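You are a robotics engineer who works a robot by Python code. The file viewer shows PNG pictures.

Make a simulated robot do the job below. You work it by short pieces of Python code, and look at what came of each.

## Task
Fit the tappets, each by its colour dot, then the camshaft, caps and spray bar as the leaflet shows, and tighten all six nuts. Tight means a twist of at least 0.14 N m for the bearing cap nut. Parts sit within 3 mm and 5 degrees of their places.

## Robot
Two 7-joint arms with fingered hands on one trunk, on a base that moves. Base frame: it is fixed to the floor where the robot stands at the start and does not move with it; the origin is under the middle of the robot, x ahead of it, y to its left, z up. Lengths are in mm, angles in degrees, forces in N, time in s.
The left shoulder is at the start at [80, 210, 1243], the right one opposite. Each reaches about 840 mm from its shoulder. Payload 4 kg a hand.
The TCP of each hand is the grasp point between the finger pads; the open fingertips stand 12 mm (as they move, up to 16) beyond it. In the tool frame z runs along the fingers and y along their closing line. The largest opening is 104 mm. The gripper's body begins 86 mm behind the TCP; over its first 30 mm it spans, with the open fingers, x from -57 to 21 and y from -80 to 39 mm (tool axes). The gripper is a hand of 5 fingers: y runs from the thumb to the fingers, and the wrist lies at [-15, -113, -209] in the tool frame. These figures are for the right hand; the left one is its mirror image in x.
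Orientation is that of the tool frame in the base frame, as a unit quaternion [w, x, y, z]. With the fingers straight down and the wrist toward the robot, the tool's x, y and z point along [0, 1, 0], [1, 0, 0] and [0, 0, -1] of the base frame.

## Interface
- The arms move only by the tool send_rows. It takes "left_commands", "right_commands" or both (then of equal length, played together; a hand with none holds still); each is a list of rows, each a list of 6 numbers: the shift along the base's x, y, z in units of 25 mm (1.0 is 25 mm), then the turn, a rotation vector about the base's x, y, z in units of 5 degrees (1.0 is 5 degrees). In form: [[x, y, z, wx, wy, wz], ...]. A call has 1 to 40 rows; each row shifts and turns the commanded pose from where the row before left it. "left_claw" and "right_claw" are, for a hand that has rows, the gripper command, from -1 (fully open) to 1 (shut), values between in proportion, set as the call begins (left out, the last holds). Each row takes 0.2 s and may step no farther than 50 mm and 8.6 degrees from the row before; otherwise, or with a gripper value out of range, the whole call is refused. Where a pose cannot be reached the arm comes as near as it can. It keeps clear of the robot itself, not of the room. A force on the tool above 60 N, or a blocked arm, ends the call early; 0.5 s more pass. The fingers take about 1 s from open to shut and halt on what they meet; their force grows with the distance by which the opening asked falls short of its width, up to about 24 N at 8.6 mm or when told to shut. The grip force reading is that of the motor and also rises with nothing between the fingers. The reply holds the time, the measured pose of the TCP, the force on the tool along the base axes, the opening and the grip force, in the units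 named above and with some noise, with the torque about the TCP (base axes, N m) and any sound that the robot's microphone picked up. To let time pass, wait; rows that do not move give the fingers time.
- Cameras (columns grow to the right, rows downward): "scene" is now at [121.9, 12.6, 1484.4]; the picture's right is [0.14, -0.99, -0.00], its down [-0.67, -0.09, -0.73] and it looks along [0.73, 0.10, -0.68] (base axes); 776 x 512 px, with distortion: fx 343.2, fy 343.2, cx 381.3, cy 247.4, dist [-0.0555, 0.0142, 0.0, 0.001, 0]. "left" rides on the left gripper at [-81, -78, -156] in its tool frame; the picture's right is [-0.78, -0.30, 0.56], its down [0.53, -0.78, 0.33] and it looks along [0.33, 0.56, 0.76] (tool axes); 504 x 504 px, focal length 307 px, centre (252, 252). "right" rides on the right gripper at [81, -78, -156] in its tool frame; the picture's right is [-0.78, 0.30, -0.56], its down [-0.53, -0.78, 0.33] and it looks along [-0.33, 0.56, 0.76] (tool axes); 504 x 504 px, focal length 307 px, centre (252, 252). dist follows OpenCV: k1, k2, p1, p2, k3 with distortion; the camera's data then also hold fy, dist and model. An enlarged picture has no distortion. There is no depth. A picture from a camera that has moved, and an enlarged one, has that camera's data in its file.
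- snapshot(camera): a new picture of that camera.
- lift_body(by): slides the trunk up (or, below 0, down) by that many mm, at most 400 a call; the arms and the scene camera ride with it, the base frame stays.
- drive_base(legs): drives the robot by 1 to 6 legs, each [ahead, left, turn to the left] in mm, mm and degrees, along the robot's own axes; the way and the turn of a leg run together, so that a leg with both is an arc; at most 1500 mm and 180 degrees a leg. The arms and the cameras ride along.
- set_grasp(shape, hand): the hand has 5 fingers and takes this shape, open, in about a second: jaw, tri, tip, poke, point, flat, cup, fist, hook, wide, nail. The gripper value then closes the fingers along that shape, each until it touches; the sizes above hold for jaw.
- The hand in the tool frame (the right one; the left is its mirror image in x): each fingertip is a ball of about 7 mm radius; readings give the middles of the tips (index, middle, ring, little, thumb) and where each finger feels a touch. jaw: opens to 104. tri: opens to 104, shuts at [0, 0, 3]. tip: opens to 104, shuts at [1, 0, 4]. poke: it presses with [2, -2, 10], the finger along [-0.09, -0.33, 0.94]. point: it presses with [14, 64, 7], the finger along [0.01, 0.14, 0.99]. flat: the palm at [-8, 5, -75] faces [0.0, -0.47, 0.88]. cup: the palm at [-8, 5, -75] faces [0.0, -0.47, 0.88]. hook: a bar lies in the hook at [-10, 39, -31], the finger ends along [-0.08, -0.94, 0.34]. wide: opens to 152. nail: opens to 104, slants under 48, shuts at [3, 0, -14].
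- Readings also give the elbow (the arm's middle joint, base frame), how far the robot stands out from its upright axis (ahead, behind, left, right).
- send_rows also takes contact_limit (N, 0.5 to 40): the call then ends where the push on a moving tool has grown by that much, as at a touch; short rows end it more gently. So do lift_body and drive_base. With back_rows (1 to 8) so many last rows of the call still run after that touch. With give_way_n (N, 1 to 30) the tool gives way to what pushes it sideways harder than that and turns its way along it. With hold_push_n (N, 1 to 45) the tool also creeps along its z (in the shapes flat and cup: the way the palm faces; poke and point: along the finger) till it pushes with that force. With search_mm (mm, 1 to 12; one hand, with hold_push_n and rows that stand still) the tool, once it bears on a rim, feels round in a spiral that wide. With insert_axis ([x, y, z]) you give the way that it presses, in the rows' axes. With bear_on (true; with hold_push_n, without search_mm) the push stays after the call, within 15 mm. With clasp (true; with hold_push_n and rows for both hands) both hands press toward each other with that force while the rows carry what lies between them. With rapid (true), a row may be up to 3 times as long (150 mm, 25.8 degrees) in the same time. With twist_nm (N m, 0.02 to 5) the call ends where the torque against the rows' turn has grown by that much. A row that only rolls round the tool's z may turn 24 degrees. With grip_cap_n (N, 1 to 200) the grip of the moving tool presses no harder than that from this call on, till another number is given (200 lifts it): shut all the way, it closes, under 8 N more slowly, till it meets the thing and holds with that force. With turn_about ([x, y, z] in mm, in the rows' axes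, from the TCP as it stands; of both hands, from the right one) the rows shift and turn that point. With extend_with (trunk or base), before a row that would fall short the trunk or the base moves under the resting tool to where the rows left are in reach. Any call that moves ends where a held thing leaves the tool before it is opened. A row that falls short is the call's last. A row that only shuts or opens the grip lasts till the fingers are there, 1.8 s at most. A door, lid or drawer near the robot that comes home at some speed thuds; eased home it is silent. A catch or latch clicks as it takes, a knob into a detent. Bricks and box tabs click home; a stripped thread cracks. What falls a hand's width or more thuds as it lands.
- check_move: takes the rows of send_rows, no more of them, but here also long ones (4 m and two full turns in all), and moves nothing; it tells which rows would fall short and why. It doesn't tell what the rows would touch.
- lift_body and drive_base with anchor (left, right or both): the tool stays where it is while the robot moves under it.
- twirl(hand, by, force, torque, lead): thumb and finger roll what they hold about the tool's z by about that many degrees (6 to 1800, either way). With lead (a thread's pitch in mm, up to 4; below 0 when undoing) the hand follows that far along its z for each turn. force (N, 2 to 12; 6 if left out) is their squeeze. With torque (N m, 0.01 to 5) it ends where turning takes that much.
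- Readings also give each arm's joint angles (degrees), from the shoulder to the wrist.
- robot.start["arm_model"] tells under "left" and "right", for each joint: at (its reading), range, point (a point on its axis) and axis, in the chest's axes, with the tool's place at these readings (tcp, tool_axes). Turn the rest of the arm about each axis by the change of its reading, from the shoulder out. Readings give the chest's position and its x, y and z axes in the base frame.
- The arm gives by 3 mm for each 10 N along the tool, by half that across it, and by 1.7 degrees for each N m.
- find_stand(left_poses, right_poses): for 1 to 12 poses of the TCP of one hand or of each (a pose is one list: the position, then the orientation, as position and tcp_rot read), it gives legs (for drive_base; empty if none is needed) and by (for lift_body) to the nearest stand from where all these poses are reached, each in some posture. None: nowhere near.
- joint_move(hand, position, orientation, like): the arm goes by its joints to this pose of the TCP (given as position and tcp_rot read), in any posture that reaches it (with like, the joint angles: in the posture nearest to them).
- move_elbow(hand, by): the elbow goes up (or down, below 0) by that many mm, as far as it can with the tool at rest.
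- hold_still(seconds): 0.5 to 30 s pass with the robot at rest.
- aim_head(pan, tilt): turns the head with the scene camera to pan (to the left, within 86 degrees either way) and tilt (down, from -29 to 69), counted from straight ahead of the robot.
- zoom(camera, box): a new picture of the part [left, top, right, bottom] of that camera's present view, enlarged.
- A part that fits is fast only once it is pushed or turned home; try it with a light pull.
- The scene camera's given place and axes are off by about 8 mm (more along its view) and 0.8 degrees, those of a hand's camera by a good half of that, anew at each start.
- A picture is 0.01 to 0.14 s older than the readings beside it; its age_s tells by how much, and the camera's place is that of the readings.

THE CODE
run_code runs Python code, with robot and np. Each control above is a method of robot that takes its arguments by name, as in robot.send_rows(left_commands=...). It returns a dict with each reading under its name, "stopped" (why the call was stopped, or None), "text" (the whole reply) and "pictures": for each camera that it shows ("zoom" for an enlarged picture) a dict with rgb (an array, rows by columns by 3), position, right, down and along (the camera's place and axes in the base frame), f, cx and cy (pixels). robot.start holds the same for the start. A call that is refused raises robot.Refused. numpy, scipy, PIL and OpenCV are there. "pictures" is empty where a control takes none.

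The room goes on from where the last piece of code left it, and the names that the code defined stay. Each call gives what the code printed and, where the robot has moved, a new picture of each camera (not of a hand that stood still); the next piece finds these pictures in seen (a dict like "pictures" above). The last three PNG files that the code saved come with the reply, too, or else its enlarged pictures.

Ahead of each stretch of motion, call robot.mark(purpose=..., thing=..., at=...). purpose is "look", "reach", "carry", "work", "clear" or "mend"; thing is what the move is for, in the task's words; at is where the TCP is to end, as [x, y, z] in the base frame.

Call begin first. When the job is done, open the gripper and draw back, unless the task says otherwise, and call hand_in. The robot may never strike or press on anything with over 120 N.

Request:
begin()

```text
The code runs in /workdir/runs/start0.
t: 0.0
left_position: [508.1, 225.4, 1080.3]
left_tcp_rot: [0.001, 0.707, 0.707, 0.0]
left_force: [0.0, -1.3, 0.0]
left_wrist_torque: [-0.03, -0.01, 0.01]
left_grip_width: 103.6
left_gripper_force: 0.0
left_shape: jaw
left_fingertips: [[-5.6, 57.4, 3.3], [11.6, 59.2, 4.2], [28.5, 60.6, 0.7], [43.0, 56.2, -18.0], [0.5, -59.0, 1.6]]
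left_joint angles: [10.1, 44.3, -5.5, 108.3, 7.5, -115.2, 0.5]
left_elbow: [270.0, 246.7, 1015.1]
right_position: [549.4, -196.1, 1012.7]
right_tcp_rot: [-0.001, 0.707, 0.707, 0.0]
right_force: [-0.9, 0.6, 0.5]
right_wrist_torque: [-0.05, 0.01, 0.01]
right_grip_width: 103.8
right_gripper_force: 0.0
right_shape: jaw
right_fingertips: [[6.1, 58.2, 3.2], [-10.4, 58.7, 4.3], [-27.9, 59.2, 0.7], [-43.0, 57.1, -18.0], [1.0, -58.7, 2.2]]
right_joint angles: [8.1, 36.8, -10.3, 100.2, 4.9, -99.3, 4.6]
right_elbow: [239.7, -237.0, 991.0]
trunk travel left (down, up): [-618.0, 222.0]
robot x, y, heading: [-2.0, 3.4, 0.2]
stands out: [625.0, 270.0, 296.0, 286.0]
chest position: [2.6, -0.0, 1244.5]
chest axes: [[1.0, 0.0, -0.0014], [0.0, 1.0, 0.0], [0.0014, 0.0, 1.0]]
head pan, tilt: [7.9, 42.7]
at 0 s; pictures: scene, right, left
```

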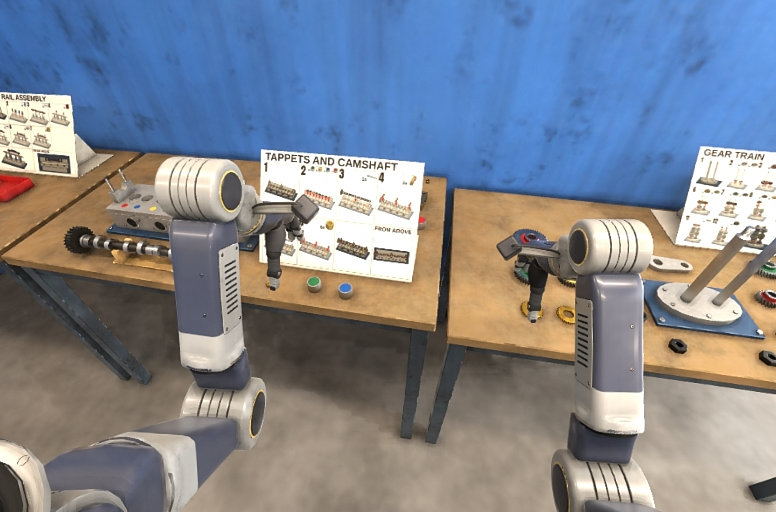

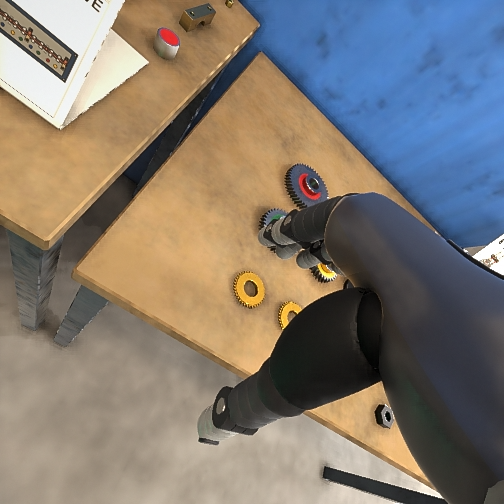

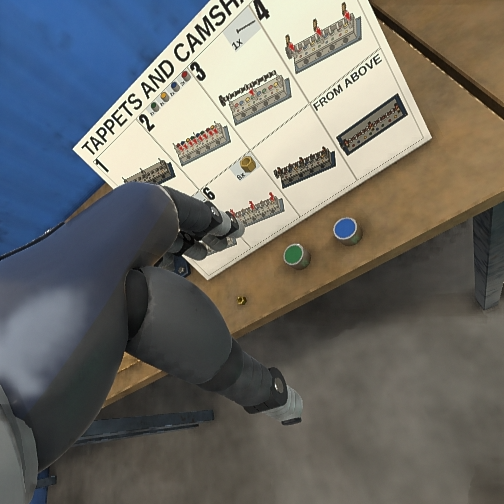

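```python
print(robot.start.keys())
print(robot.start['arm_model'])
r=robot.zoom(camera='scene',box=[250,140,435,290])
print(r['text'])
z=r['pictures']['zoom']
print({k:(v if k!='rgb' else v.shape) for k,v in z.items()})
r=robot.zoom(camera='scene',box=[40,150,270,290])
r=robot.zoom(camera='left',box=[60,0,440,300])
```

```text
dict_keys(['stopped', 'text', 't', 'left_position', 'left_tcp_rot', 'left_force', 'left_wrist_torque', 'left_grip_width', 'left_gripper_force', 'left_shape', 'left_fingertips', 'left_joint angles', 'left_elbow', 'right_position', 'right_tcp_rot', 'right_force', 'right_wrist_torque', 'right_grip_width', 'right_gripper_force', 'right_shape', 'right_fingertips', 'right_joint angles', 'right_elbow', 'trunk travel left (down, up)', 'robot x, y, heading', 'stands out', 'chest position', 'chest axes', 'head pan, tilt', 'pictures', 'arm_model'])
{'left': {'at': [10.14, 44.25, -5.45, 108.31, 7.5, -115.18, 0.53], 'range': [[-107.0, 107.0], [-66.0, 124.0], [-147.0, 147.0], [2.0, 147.0], [-164.0, 164.0], [-115.0, 115.0], [-172.0, 172.0]], 'point': [[78.2, 209.9, 69.1], [78.3, 209.9, -0.9], [140.2, 221.0, -65.3], [270.3, 246.2, -229.4], [297.4, 242.9, -135.3], [392.3, 241.2, 45.3], [434.6, 241.2, -10.5]], 'axis': [[-0.0014, 0.0, 1.0], [0.1761, -0.9844, 0.0002], [-0.6879, -0.1229, 0.7153], [0.1084, -0.9919, -0.0662], [-0.4653, 0.0083, -0.8851], [-0.0072, -1.0, -0.0055], [-0.603, -0.0001, 0.7977]], 'slides': [False, False, False, False, False, False, False], 'tcp': [506.1, 226.2, -163.7], 'tool_axes': [[-0.0001, 1.0, 0.0], [1.0, 0.0001, 0.0015], [0.0015, 0.0, -1.0]]}, 'right': {'at': [8.14, 36.76, -10.27, 100.18, 4.9, -99.28, 4.59], 'range': [[-107.0, 107.0], [-66.0, 124.0], [-147.0, 147.0], [2.0, 147.0], [-164.0, 164.0], [-115.0, 115.0], [-172.0, 172.0]], 'point':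 [[78.2, -210.1, 69.0], [78.3, -210.1, -1.0], [131.7, -217.7, -73.0], [240.3, -236.8, -252.9], [291.7, -227.8, -169.9], [431.9, -211.7, -22.6], [474.2, -211.7, -78.4]], 'axis': [[0.0014, 0.0, -1.0], [-0.1416, -0.9899, -0.0002], [0.5935, -0.0847, -0.8004], [0.0019, -0.9943, 0.1067], [0.6873, 0.0788, 0.722], [0.064, -0.9968, 0.0479], [0.6032, 0.0004, -0.7976]], 'slides': [False, False, False, False, False, False, False], 'tcp': [545.8, -196.6, -231.6], 'tool_axes': [[-0.0002, 1.0, 0.0004], [1.0, 0.0002, 0.0017], [0.0017, 0.0004, -1.0]]}}
3.38 times; it has an f, cx and cy of its own
{'position': array([ 121.9,   12.6, 1484.4]), 'right': array([ 1.379e-01, -9.904e-01, -1.000e-04]), 'down': array([-0.6731, -0.0936, -0.7336]), 'along': array([ 0.7265,  0.1012, -0.6796]), 'f': 1159.0, 'cx': 521.6, 'cy': 367.6, 'age_s': 0.036, 'rgb': (513, 776, 3)}
at 0 s; pictures: 002_zoom.png, 003_zoom.png, 004_zoom.png
```

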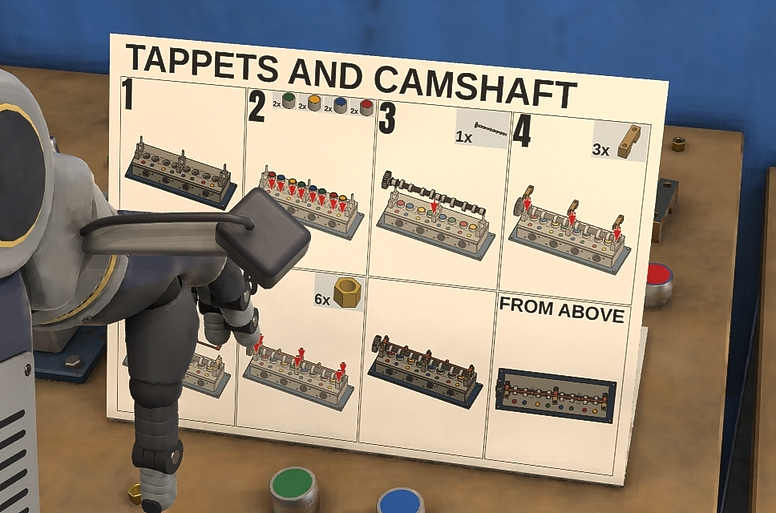

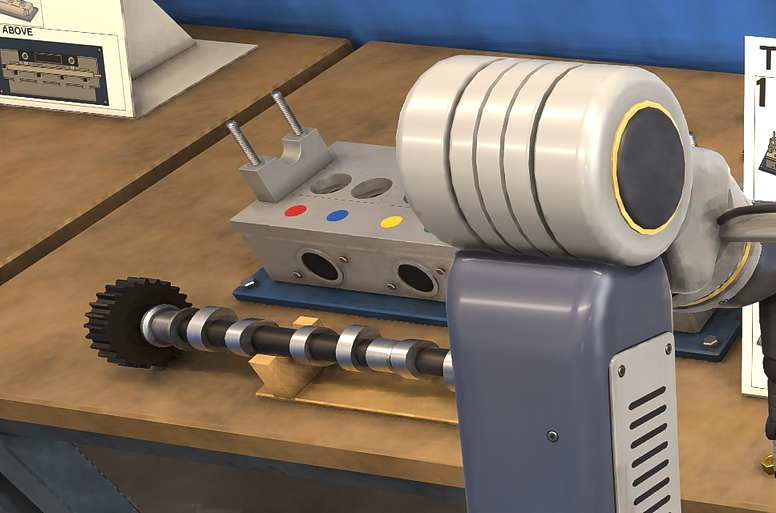

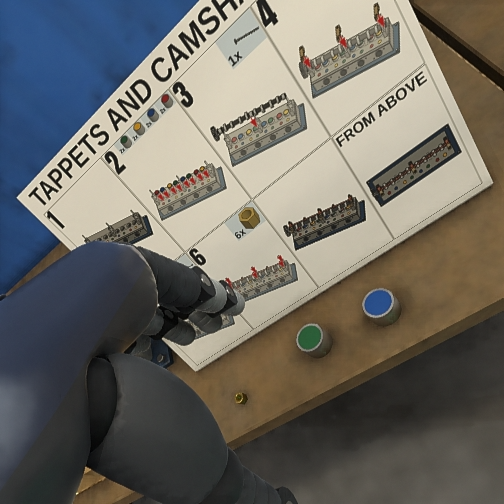

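```python
import cv2, os
from PIL import Image
def save(im,name,s=1):
    im=Image.fromarray(im)
    if s!=1: im=im.resize((int(im.width*s),int(im.height*s)),Image.LANCZOS)
    im.save(name)
def zm(cam,box):
    return robot.zoom(camera=cam,box=box)['pictures']['zoom']
a=zm('scene',[292,160,421,245]); save(a['rgb'],'a.png',2)
b=zm('scene',[292,205,421,290]); save(b['rgb'],'b.png',2)
c=zm('left',[325,80,415,170]); save(c['rgb'],'c.png',2)
```

```text
at 0 s; pictures: a.png, b.png, c.png
```

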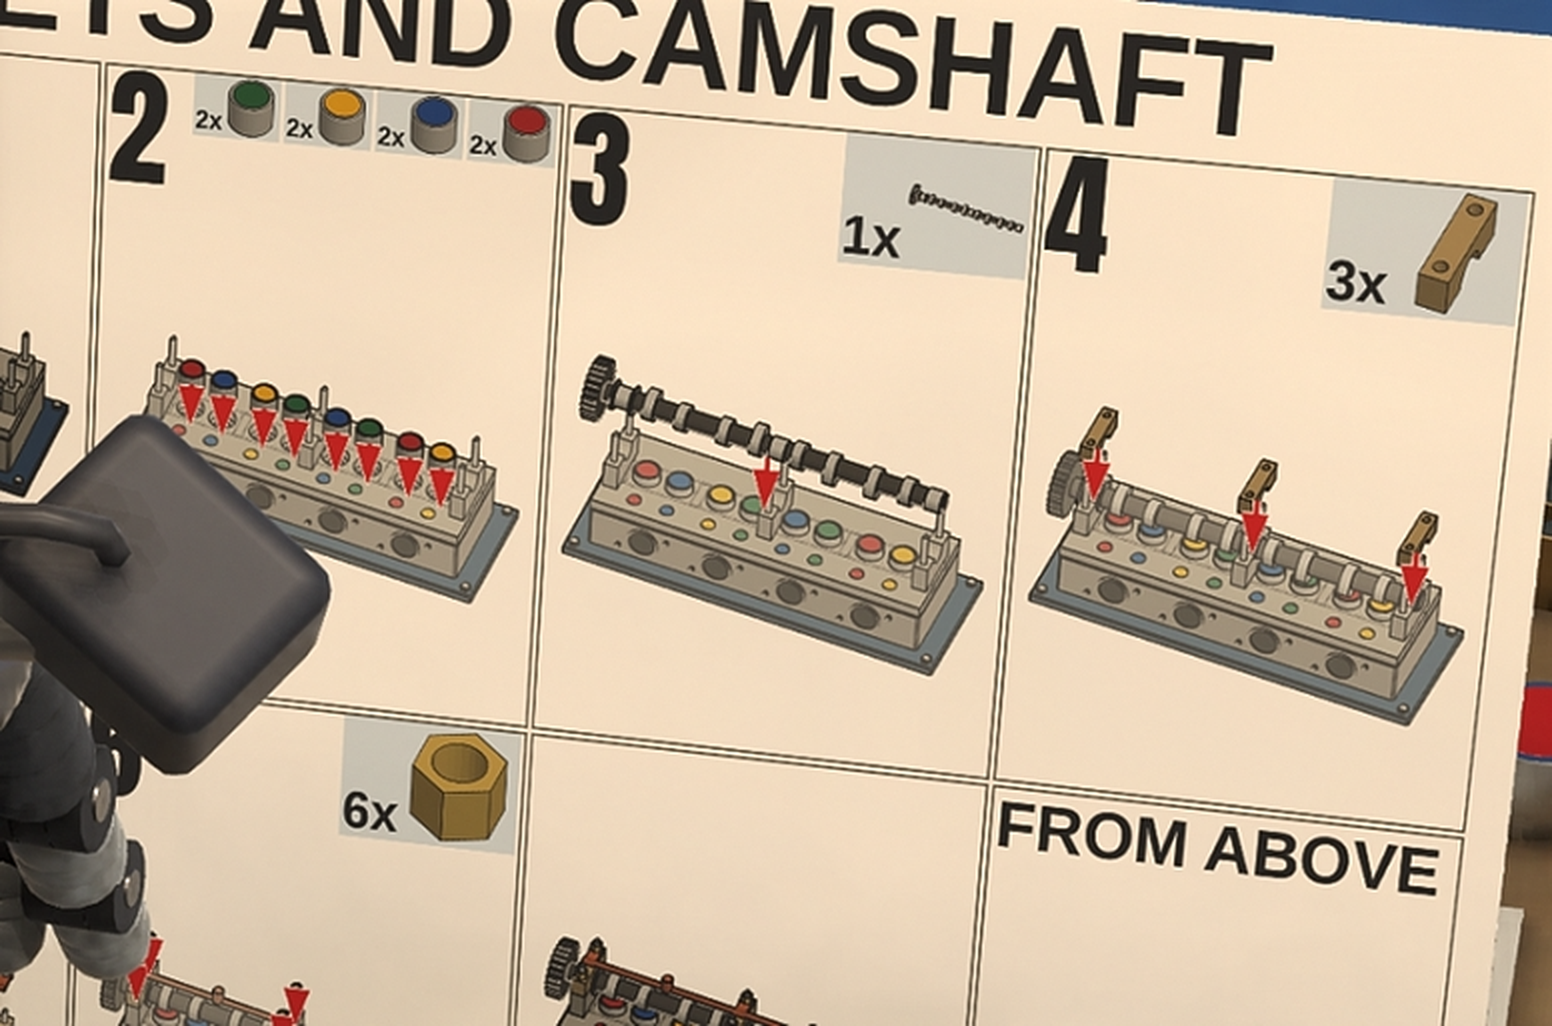

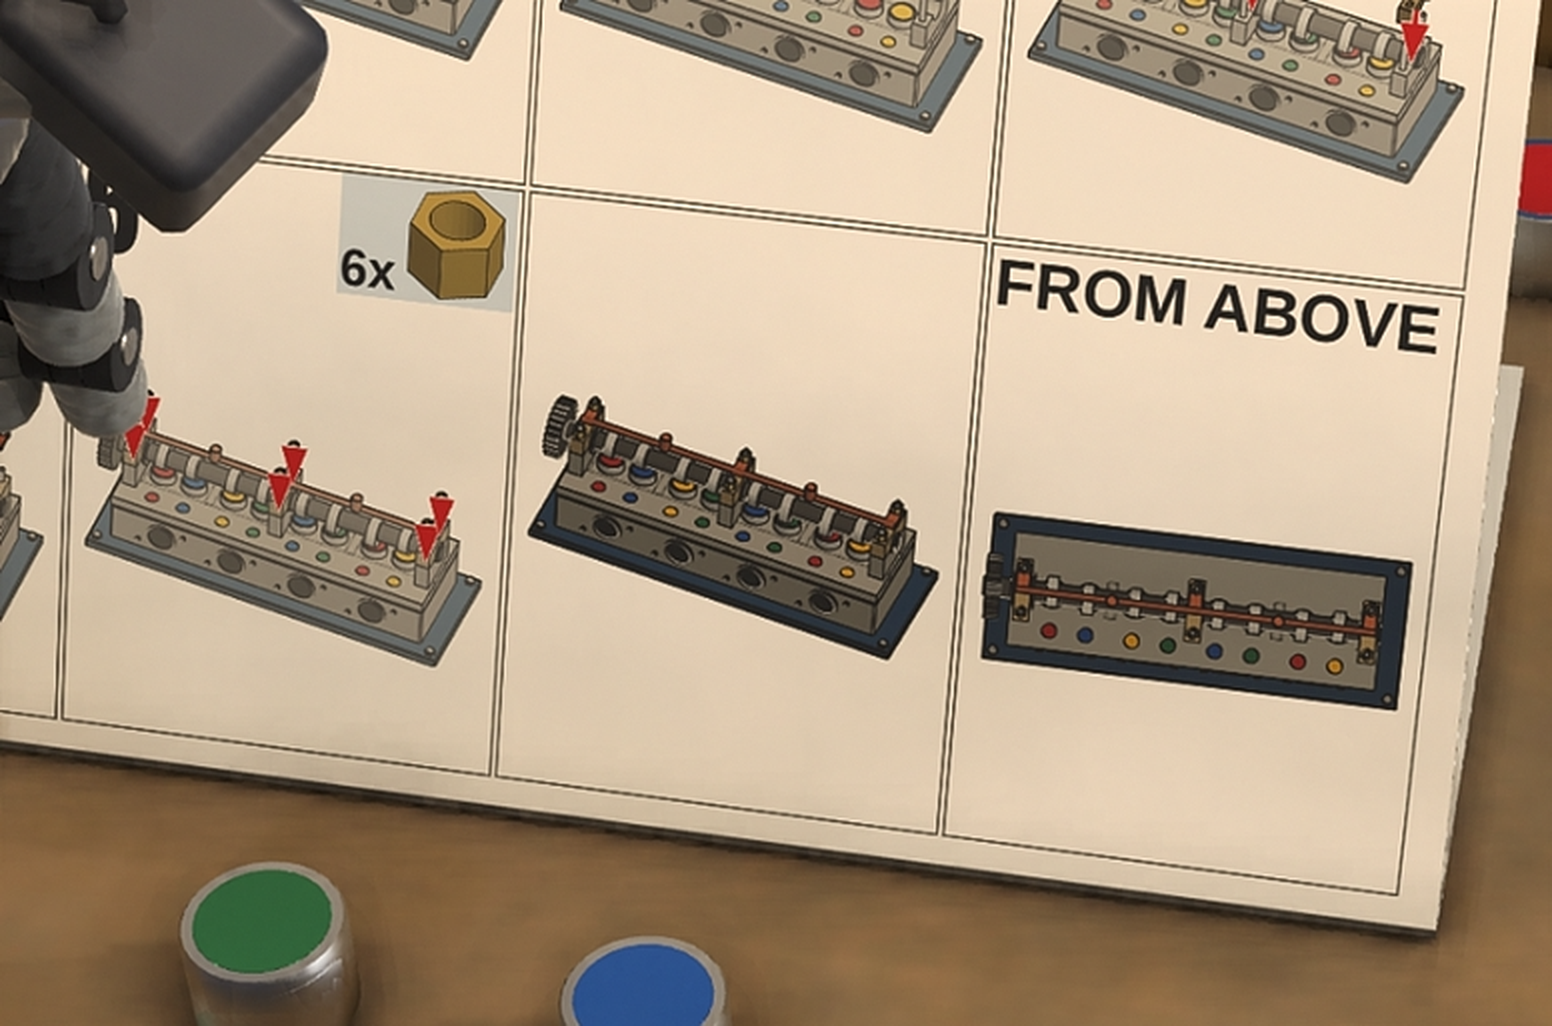

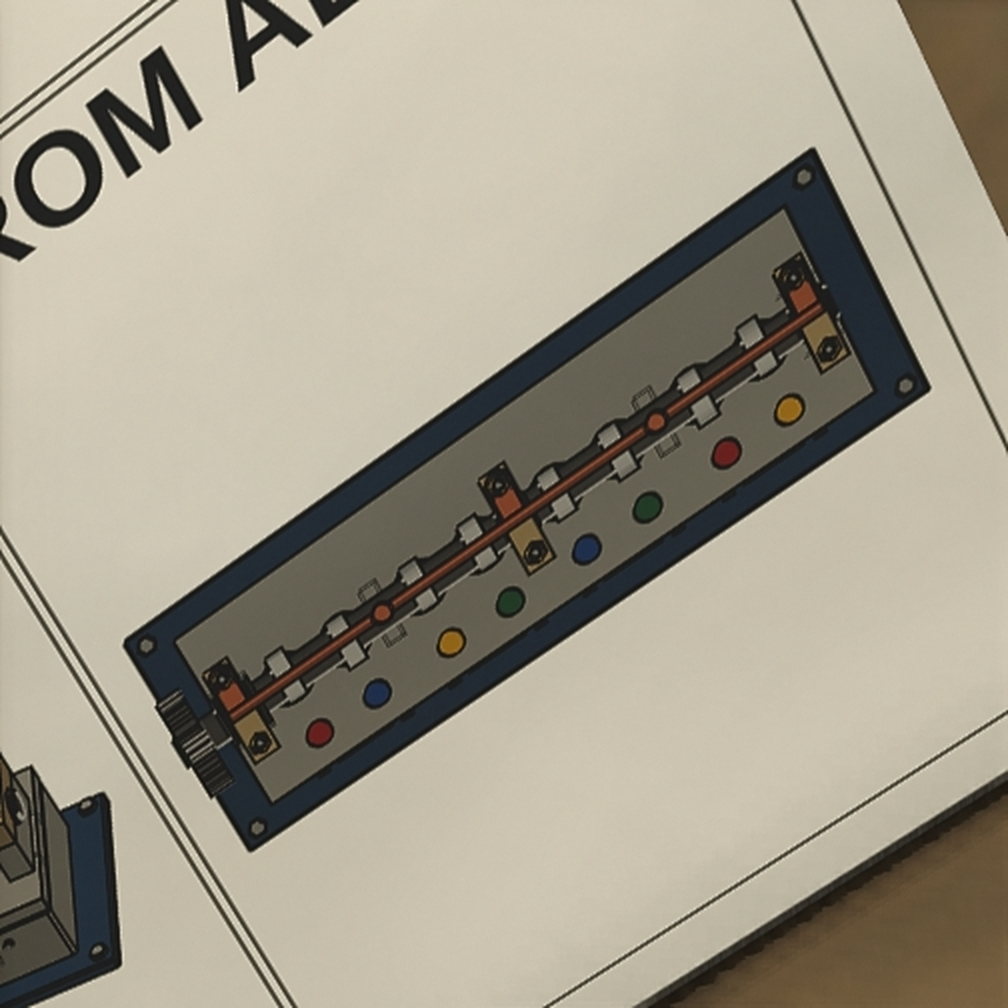

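```python
from scipy.spatial.transform import Rotation as Rot
np.set_printoptions(precision=1,suppress=True,linewidth=160)
def ray(p,uv):
    u,v=uv
    fx=p['f']; fy=p.get('fy',fx)
    if p.get('dist') is not None:
        K=np.array([[fx,0,p['cx']],[0,fy,p['cy']],[0,0,1.]])
        x,y=cv2.undistortPoints(np.array([[[u,v]]],float),K,np.array(p['dist'],float))[0,0]
    else:
        x=(u-p['cx'])/fx; y=(v-p['cy'])/fy
    d=x*np.array(p['right'])+y*np.array(p['down'])+np.array(p['along'])
    return np.array(p['position'],float),d/np.linalg.norm(d)
def onz(p,uv,z):
    o,d=ray(p,uv); return o+d*(z-o[2])/d[2]
def tri(*obs):
    A=np.zeros((3,3));b=np.zeros(3);rs=[]
    for p,uv in obs:
        o,d=ray(p,uv);M=np.eye(3)-np.outer(d,d);A+=M;b+=M@o;rs.append((o,M))
    X=np.linalg.solve(A,b)
    return X,[round(float(np.linalg.norm(M@(X-o))),1) for o,M in rs]
def proj(p,X):
    X=np.atleast_2d(np.array(X,float))-p['position']
    c=np.stack([X@p['right'],X@p['down'],X@p['along']],1)
    fx=p['f']; fy=p.get('fy',fx)
    K=np.array([[fx,0,p['cx']],[0,fy,p['cy']],[0,0,1.]])
    d=np.array(p['dist'],float) if p.get('dist') is not None else np.zeros(5)
    return cv2.projectPoints(c,np.zeros(3),np.zeros(3),K,d)[0][:,0,:].squeeze()
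S0=robot.start['pictures']
print({k:(v if k!='rgb' else v.shape) for k,v in S0['scene'].items()})
print('green',tri((S0['scene'],(313.5,281.5)),(S0['left'],(295,254))))
print('blue',tri((S0['scene'],(345.5,288)),(S0['left'],(345,228.5))))
print('corner',tri((S0['scene'],(435,324)),(S0['right'],(48,243))))
print('corner far',tri((S0['scene'],(446,178)),(S0['right'],(260,24))))
print('red',tri((S0['scene'],(421,220)),(S0['right'],(167,37))))
save(S0['scene']['rgb'],'a.png',2)
```

```text
{'position': array([ 121.9,   12.6, 1484.4]), 'right': array([ 0.1, -1. , -0. ]), 'down': array([-0.7, -0.1, -0.7]), 'along': array([ 0.7,  0.1, -0.7]), 'f': 343.2, 'cx': 381.3, 'cy': 247.4, 'fy': 343.2, 'dist': array([-0.1,  0. ,  0. ,  0. ,  0. ]), 'model': 'radial', 'age_s': 0.036, 'rgb': (512, 776, 3)}
green (array([679.7, 260.9, 823. ]), [5.5, 5.5])
blue (array([660.2, 172.6, 836.9]), [5.1, 5.1])
corner (array([593.8, -49.4, 814.2]), [3.1, 3.1])
corner far (array([1234.6,  -77.9,  826.6]), [8.6, 8.6])
red (array([941.7,   5.6, 848.6]), [2.9, 2.9])
at 0 s; pictures: a.png
```

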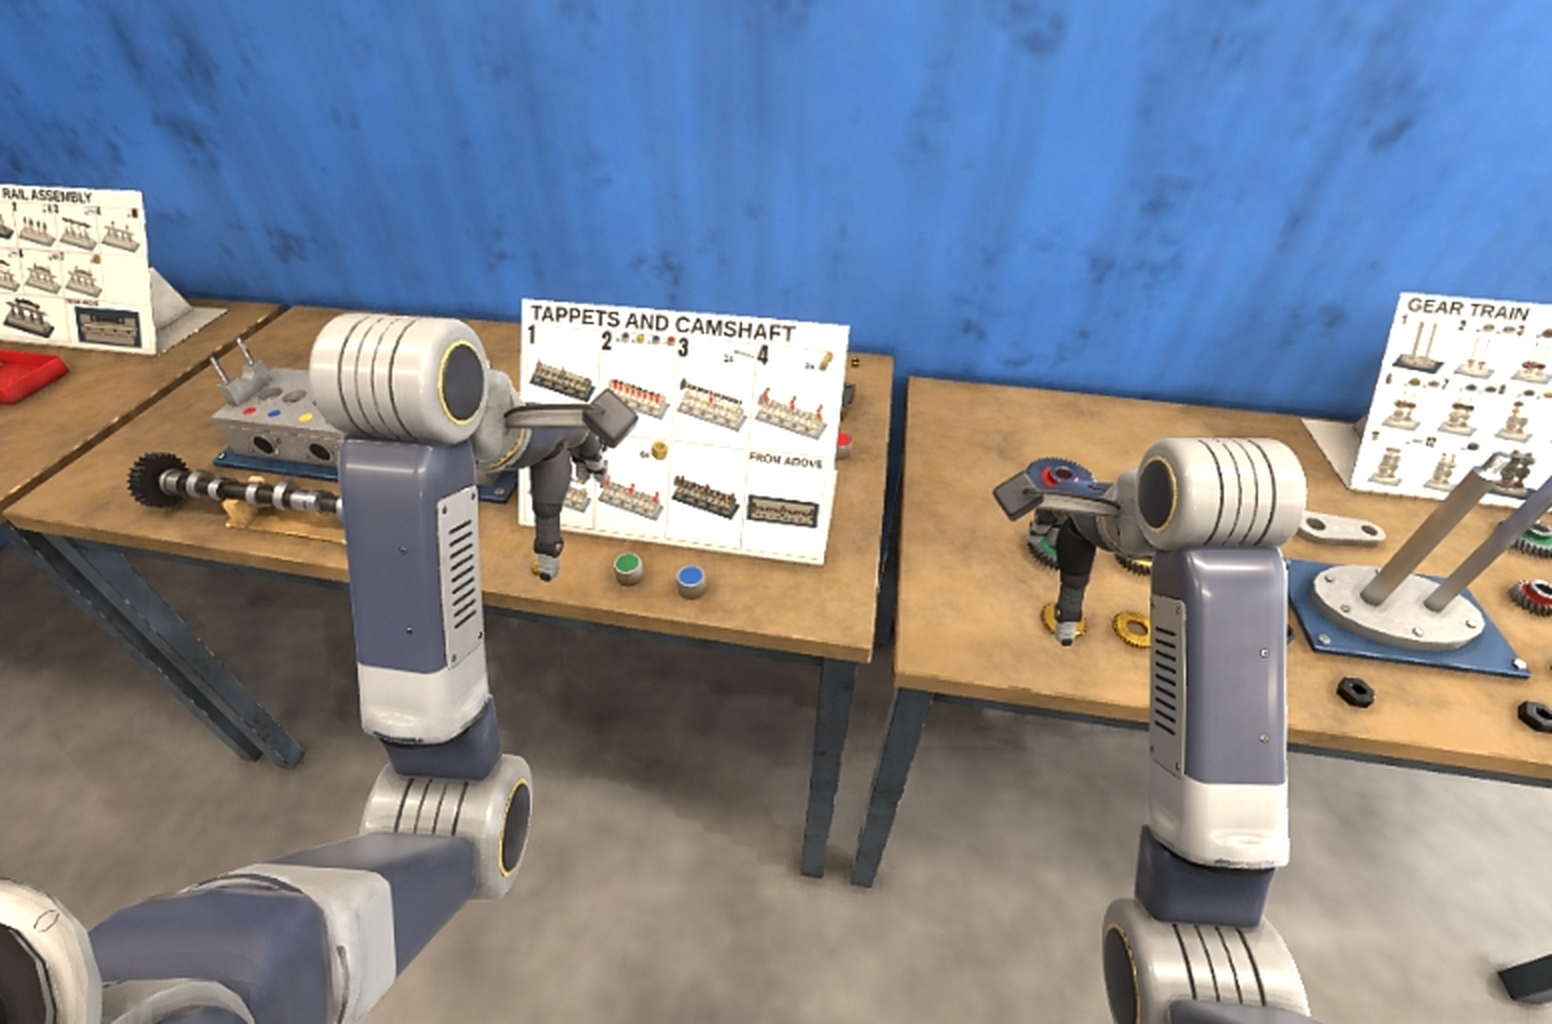

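```python
ZT=810
s=S0['scene']
for n,uv,z in [('near right',(870,648),ZT),('near left',(5,515),ZT),('far right',(893,355),ZT),('far left',(290,305),ZT),('leaf L',(518,525),ZT),('leaf R',(826,563),ZT),('plate NL',(214,463),ZT+5),('plate NR',(508,502),ZT+5),('gear',(155,480),ZT+40),('cradle',(225,530),ZT)]:
    print(n,onz(s,(uv[0]/2,uv[1]/2),z))
print('leaf top R', tri((s,(425,162)),(S0['left'],(425,162))))
a=zm('right',[0,0,270,200]); save(a['rgb'],'a.png',2)
```

```text
near right [599.2 -47.5 810. ]
near left [ 645.2 1215.2  810. ]
far right [1255.7  -74.6  810. ]
far left [1297.4 1203.1  810. ]
leaf L [734.8 441.5 810. ]
leaf R [724.4  12.9 810. ]
plate NL [791.6 973.6 815. ]
plate NR [772.3 471.1 815. ]
gear [709.8 984.9 850. ]
cradle [665.6 855.9 810. ]
leaf top R (array([ 439.1,   78.9, 1277.3]), [73.6, 73.6])
at 0 s; pictures: a.png
```

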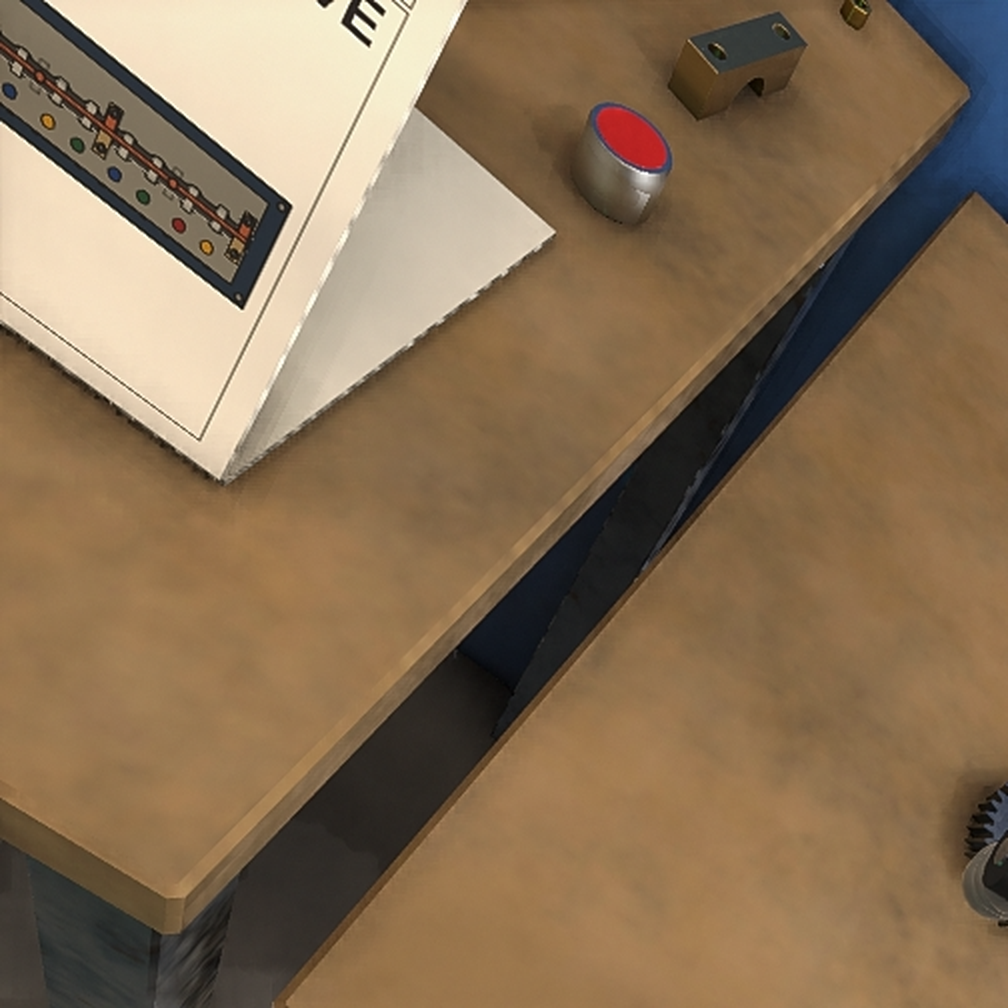

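```python
print('leaf top L', tri((s,(261,149.5)),(S0['left'],(74,152))))
print('leaf bot R', tri((s,(413,281.5)),(S0['left'],(430,139)),(S0['right'],(60,128))))
print('leaf bot L', tri((s,(259,262.5)),(S0['left'],(209,279))))
print('leaf back R', onz(S0['right'],(148.5,62),810))
print('cap',onz(S0['right'],(198,12),835),'nut',onz(S0['right'],(229,3),815))
print(robot.find_stand(right_poses=[[1200,0,830,0,0.7071,0.7071,0]])['text'])
print(robot.find_stand(right_poses=[[870,550,930,0,0.7071,0.7071,0],[870,930,930,0,0.7071,0.7071,0]])['text'])
```

```text
leaf top L (array([ 861. ,  414.6, 1090.3]), [4.3, 4.3])
leaf bot R (array([709.4,  12.6, 830.7]), [2.7, 4.1, 1.5])
leaf bot L (array([808.2, 492.8, 729. ]), [0.2, 0.2])
leaf back R [921.7  10.6 810. ]
cap [1087.2    8.6  835. ] nut [1239.5   -9.2  815. ]
legs: [[600.0, 300.0, 0.0]]
by: 0.0
legs: [[450.0, 750.0, 0.0]]
by: 0.0
at 0 s; pictures: scene
```

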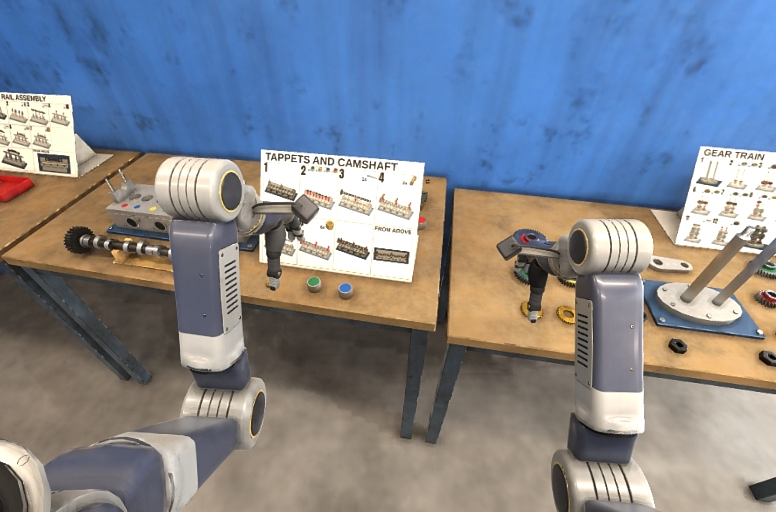

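```python
robot.mark(purpose='look',thing='cylinder head and parts on the table',at=[750,480,1200])
r=robot.lift_body(by=190); print(r['stopped'])
r=robot.drive_base(legs=[[200,670,0]]); print(r['text'])
r=robot.aim_head(pan=-8,tilt=52); print(r['text'])
```

```text
None
t: 6.7
left_position: [717.5, 891.0, 1269.4]
left_tcp_rot: [-0.001, 0.713, 0.701, -0.002]
left_force: [1.2, 0.1, 0.2]
left_wrist_torque: [0.0, 0.02, -0.02]
left_grip_width: 103.6
left_gripper_force: 0.0
left_shape: jaw
left_fingertips: [[-5.6, 57.4, 3.3], [11.6, 59.2, 4.2], [28.5, 60.6, 0.7], [43.0, 56.2, -18.0], [0.5, -59.0, 1.6]]
left_joint angles: [10.1, 44.4, -5.4, 108.3, 7.6, -115.3, 0.5]
left_elbow: [478.9, 912.8, 1203.0]
right_position: [749.4, 466.2, 1202.4]
right_tcp_rot: [0.001, 0.714, 0.7, 0.0]
right_force: [-1.0, 0.5, -0.1]
right_wrist_torque: [-0.02, 0.03, -0.06]
right_grip_width: 103.8
right_gripper_force: 0.1
right_shape: jaw
right_fingertips: [[6.1, 58.2, 3.2], [-10.4, 58.7, 4.3], [-27.9, 59.2, 0.7], [-43.0, 57.1, -18.0], [1.0, -58.7, 2.2]]
right_joint angles: [8.0, 36.8, -10.1, 100.2, 4.8, -99.5, 4.5]
right_elbow: [442.6, 429.8, 1181.8]
trunk travel left (down, up): [-808.0, 32.0]
robot x, y, heading: [203.2, 672.9, -0.8]
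stands out: [625.0, 270.0, 298.0, 284.0]
chest position: [206.4, 672.6, 1433.6]
chest axes: [[0.9998, -0.0174, -0.0019], [0.0174, 0.9998, -0.0018], [0.0019, 0.0017, 1.0]]
head pan, tilt: [7.9, 42.7]
t: 7.8
left_position: [717.1, 886.6, 1269.6]
left_tcp_rot: [-0.001, 0.713, 0.701, -0.001]
left_force: [-0.7, 0.8, -0.2]
left_wrist_torque: [-0.01, 0.01, 0.03]
left_grip_width: 103.6
left_gripper_force: 0.0
left_shape: jaw
left_fingertips: [[-5.6, 57.4, 3.3], [11.6, 59.2, 4.2], [28.5, 60.6, 0.7], [43.0, 56.2, -18.0], [0.5, -59.0, 1.6]]
left_joint angles: [10.1, 44.4, -5.4, 108.2, 7.5, -115.3, 0.5]
left_elbow: [478.9, 912.8, 1203.0]
right_position: [749.7, 464.8, 1202.3]
right_tcp_rot: [0.0, 0.714, 0.7, 0.0]
right_force: [-0.4, -0.5, 0.1]
right_wrist_torque: [0.01, -0.01, -0.01]
right_grip_width: 103.8
right_gripper_force: 0.0
right_shape: jaw
right_fingertips: [[6.1, 58.2, 3.2], [-10.4, 58.7, 4.3], [-27.9, 59.2, 0.7], [-43.0, 57.1, -18.0], [1.0, -58.7, 2.2]]
right_joint angles: [8.0, 36.8, -10.1, 100.2, 4.9, -99.4, 4.5]
right_elbow: [444.1, 431.5, 1181.8]
trunk travel left (down, up): [-808.0, 32.0]
robot x, y, heading: [203.1, 672.5, -0.8]
stands out: [625.0, 270.0, 296.0, 286.0]
chest position: [205.0, 670.4, 1435.2]
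chest axes: [[0.9998, -0.0174, -0.0014], [0.0174, 0.9998, -0.0001], [0.0014, 0.0001, 1.0]]
head pan, tilt: [-7.9, 51.9]
at 8 s; pictures: scene, right, left
```

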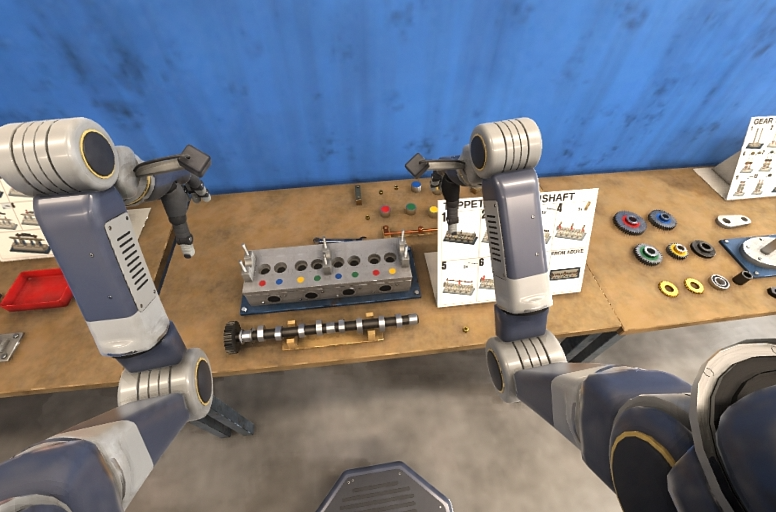

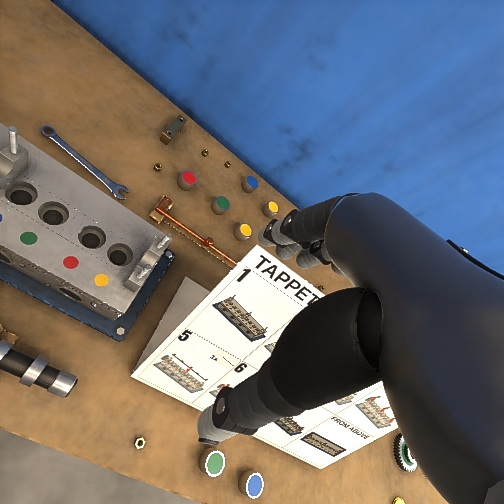

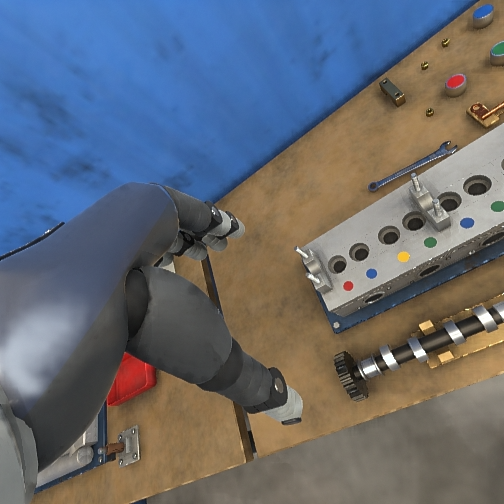

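```python
S1=dict(seen)
a1=zm('scene',[335,165,464,250]); save(a1['rgb'],'a.png',2)
b1=zm('scene',[215,215,435,360]); save(b1['rgb'],'b.png',2)
c1=zm('right',[130,100,340,310]); save(c1['rgb'],'c.png',2)
```

```text
at 8 s; pictures: a.png, b.png, c.png
```

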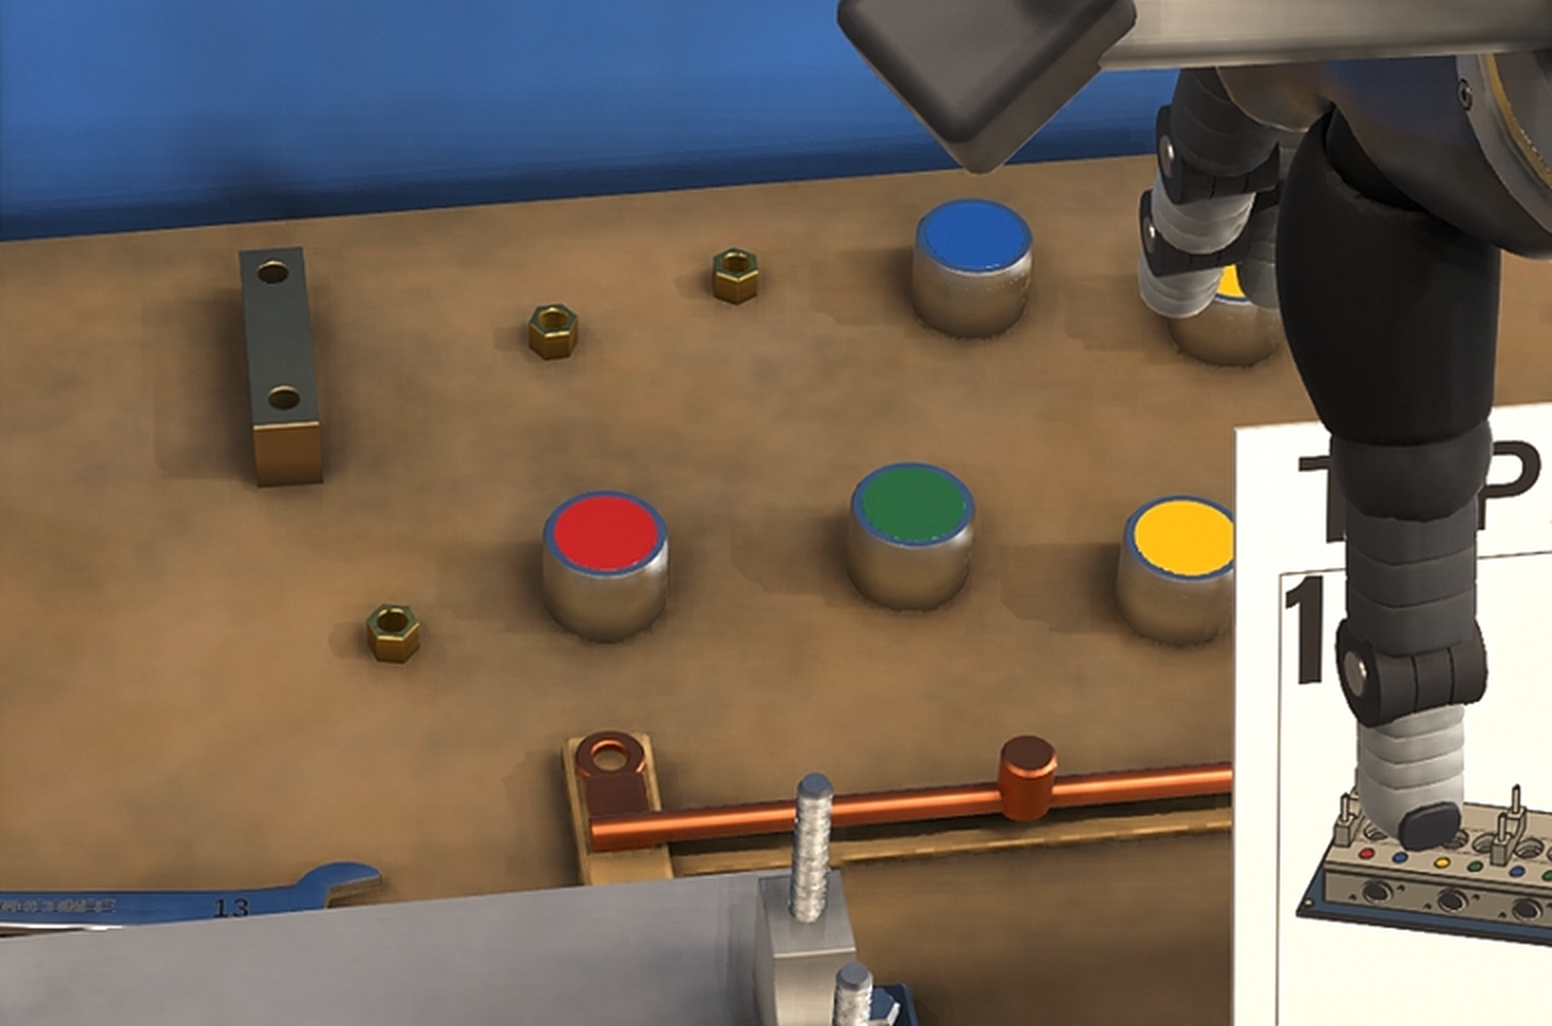

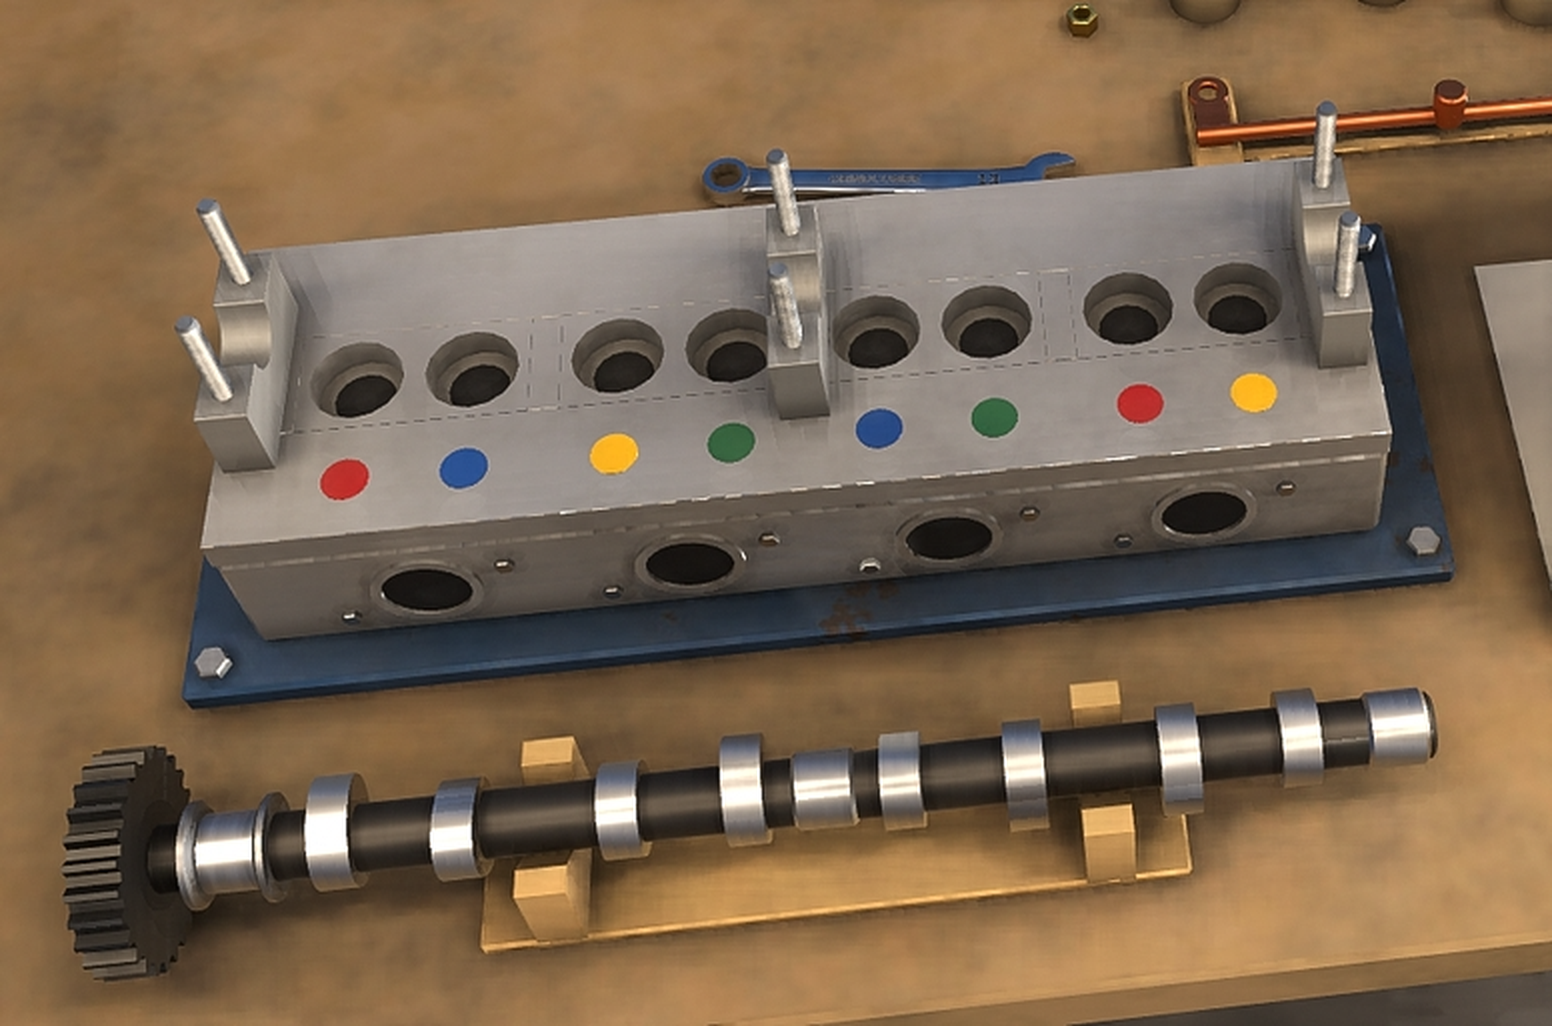

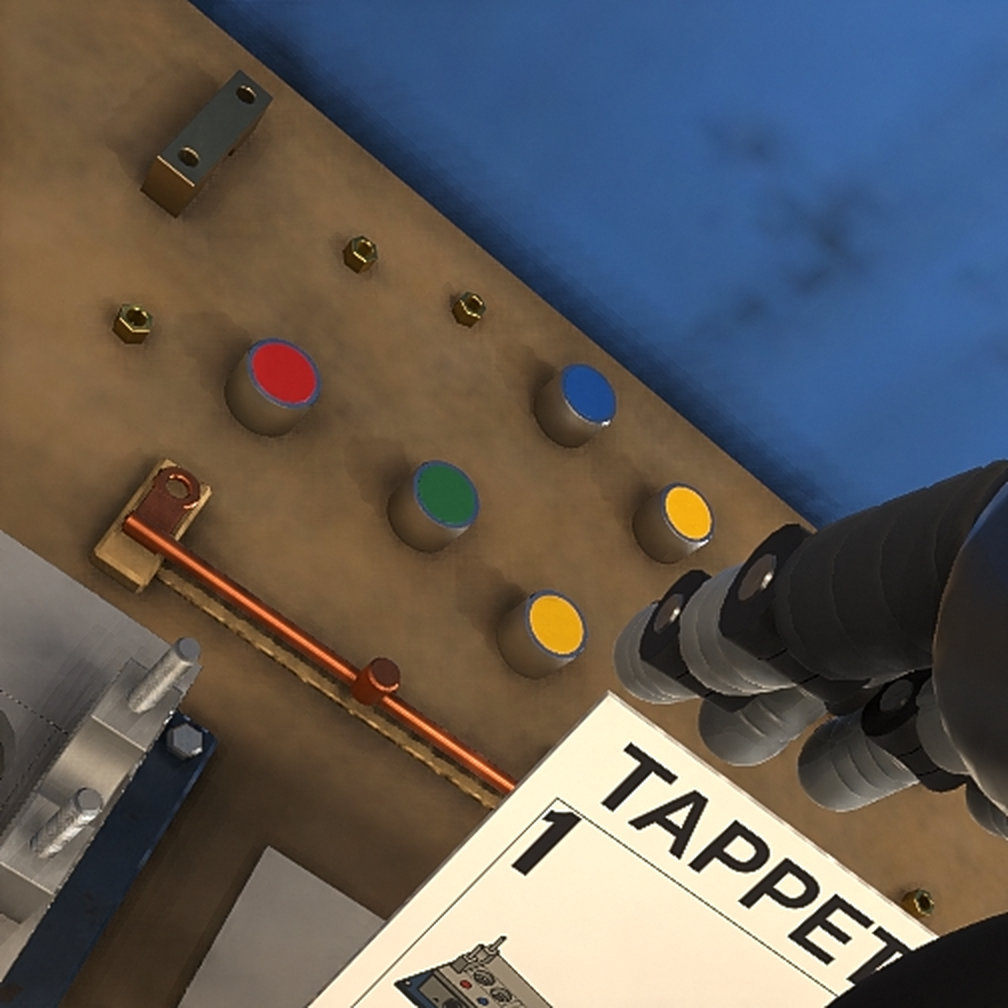

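```python
import pickle
np.set_printoptions(precision=2,suppress=True,linewidth=160)
for i in range(3):
    p=zm('right',[130,100,340,310]); print(p['position'],np.array(p['along']).tolist(),p['f'],p['cx'],p['cy'],p['rgb'].shape)
print(S1['right']['position'],S1['right']['along'].tolist())
for i in range(2):
    p=zm('scene',[215,215,435,360]); print(p['position'],np.array(p['along']).tolist(),p['f'],p['cx'],p['cy'],p['rgb'].shape)
print(S1['scene']['position'],S1['scene']['along'].tolist())
d1=zm('scene',[430,240,559,325]); save(d1['rgb'],'a.png',1.5)
e1=zm('right',[140,300,260,420]); save(e1['rgb'],'b.png',2)
f1=zm('right',[270,240,380,350]); save(f1['rgb'],'c.png',2)
```

```text
[ 673.7  547.2 1357.1] [0.5489, -0.3442, -0.7617] 737.0 292.8 364.8 (504, 504, 3)
[ 673.7  547.2 1357.1] [0.5489, -0.3442, -0.7617] 737.0 292.8 364.8 (504, 504, 3)
[ 673.7  547.2 1357.1] [0.5489, -0.3442, -0.7617] 737.0 292.8 364.8 (504, 504, 3)
[ 673.7  547.2 1357.1] [0.5489, -0.3442, -0.7617]
[ 316.7  657.2 1660.2] [0.6083, -0.0955, -0.7879] 1190.7 588.6 114.3 (513, 776, 3)
[ 316.7  657.2 1660.2] [0.6083, -0.0955, -0.7879] 1190.7 588.6 114.3 (513, 776, 3)
[ 316.7  657.2 1660.2] [0.6083, -0.0955, -0.7879]
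at 8 s; pictures: a.png, b.png, c.png
```

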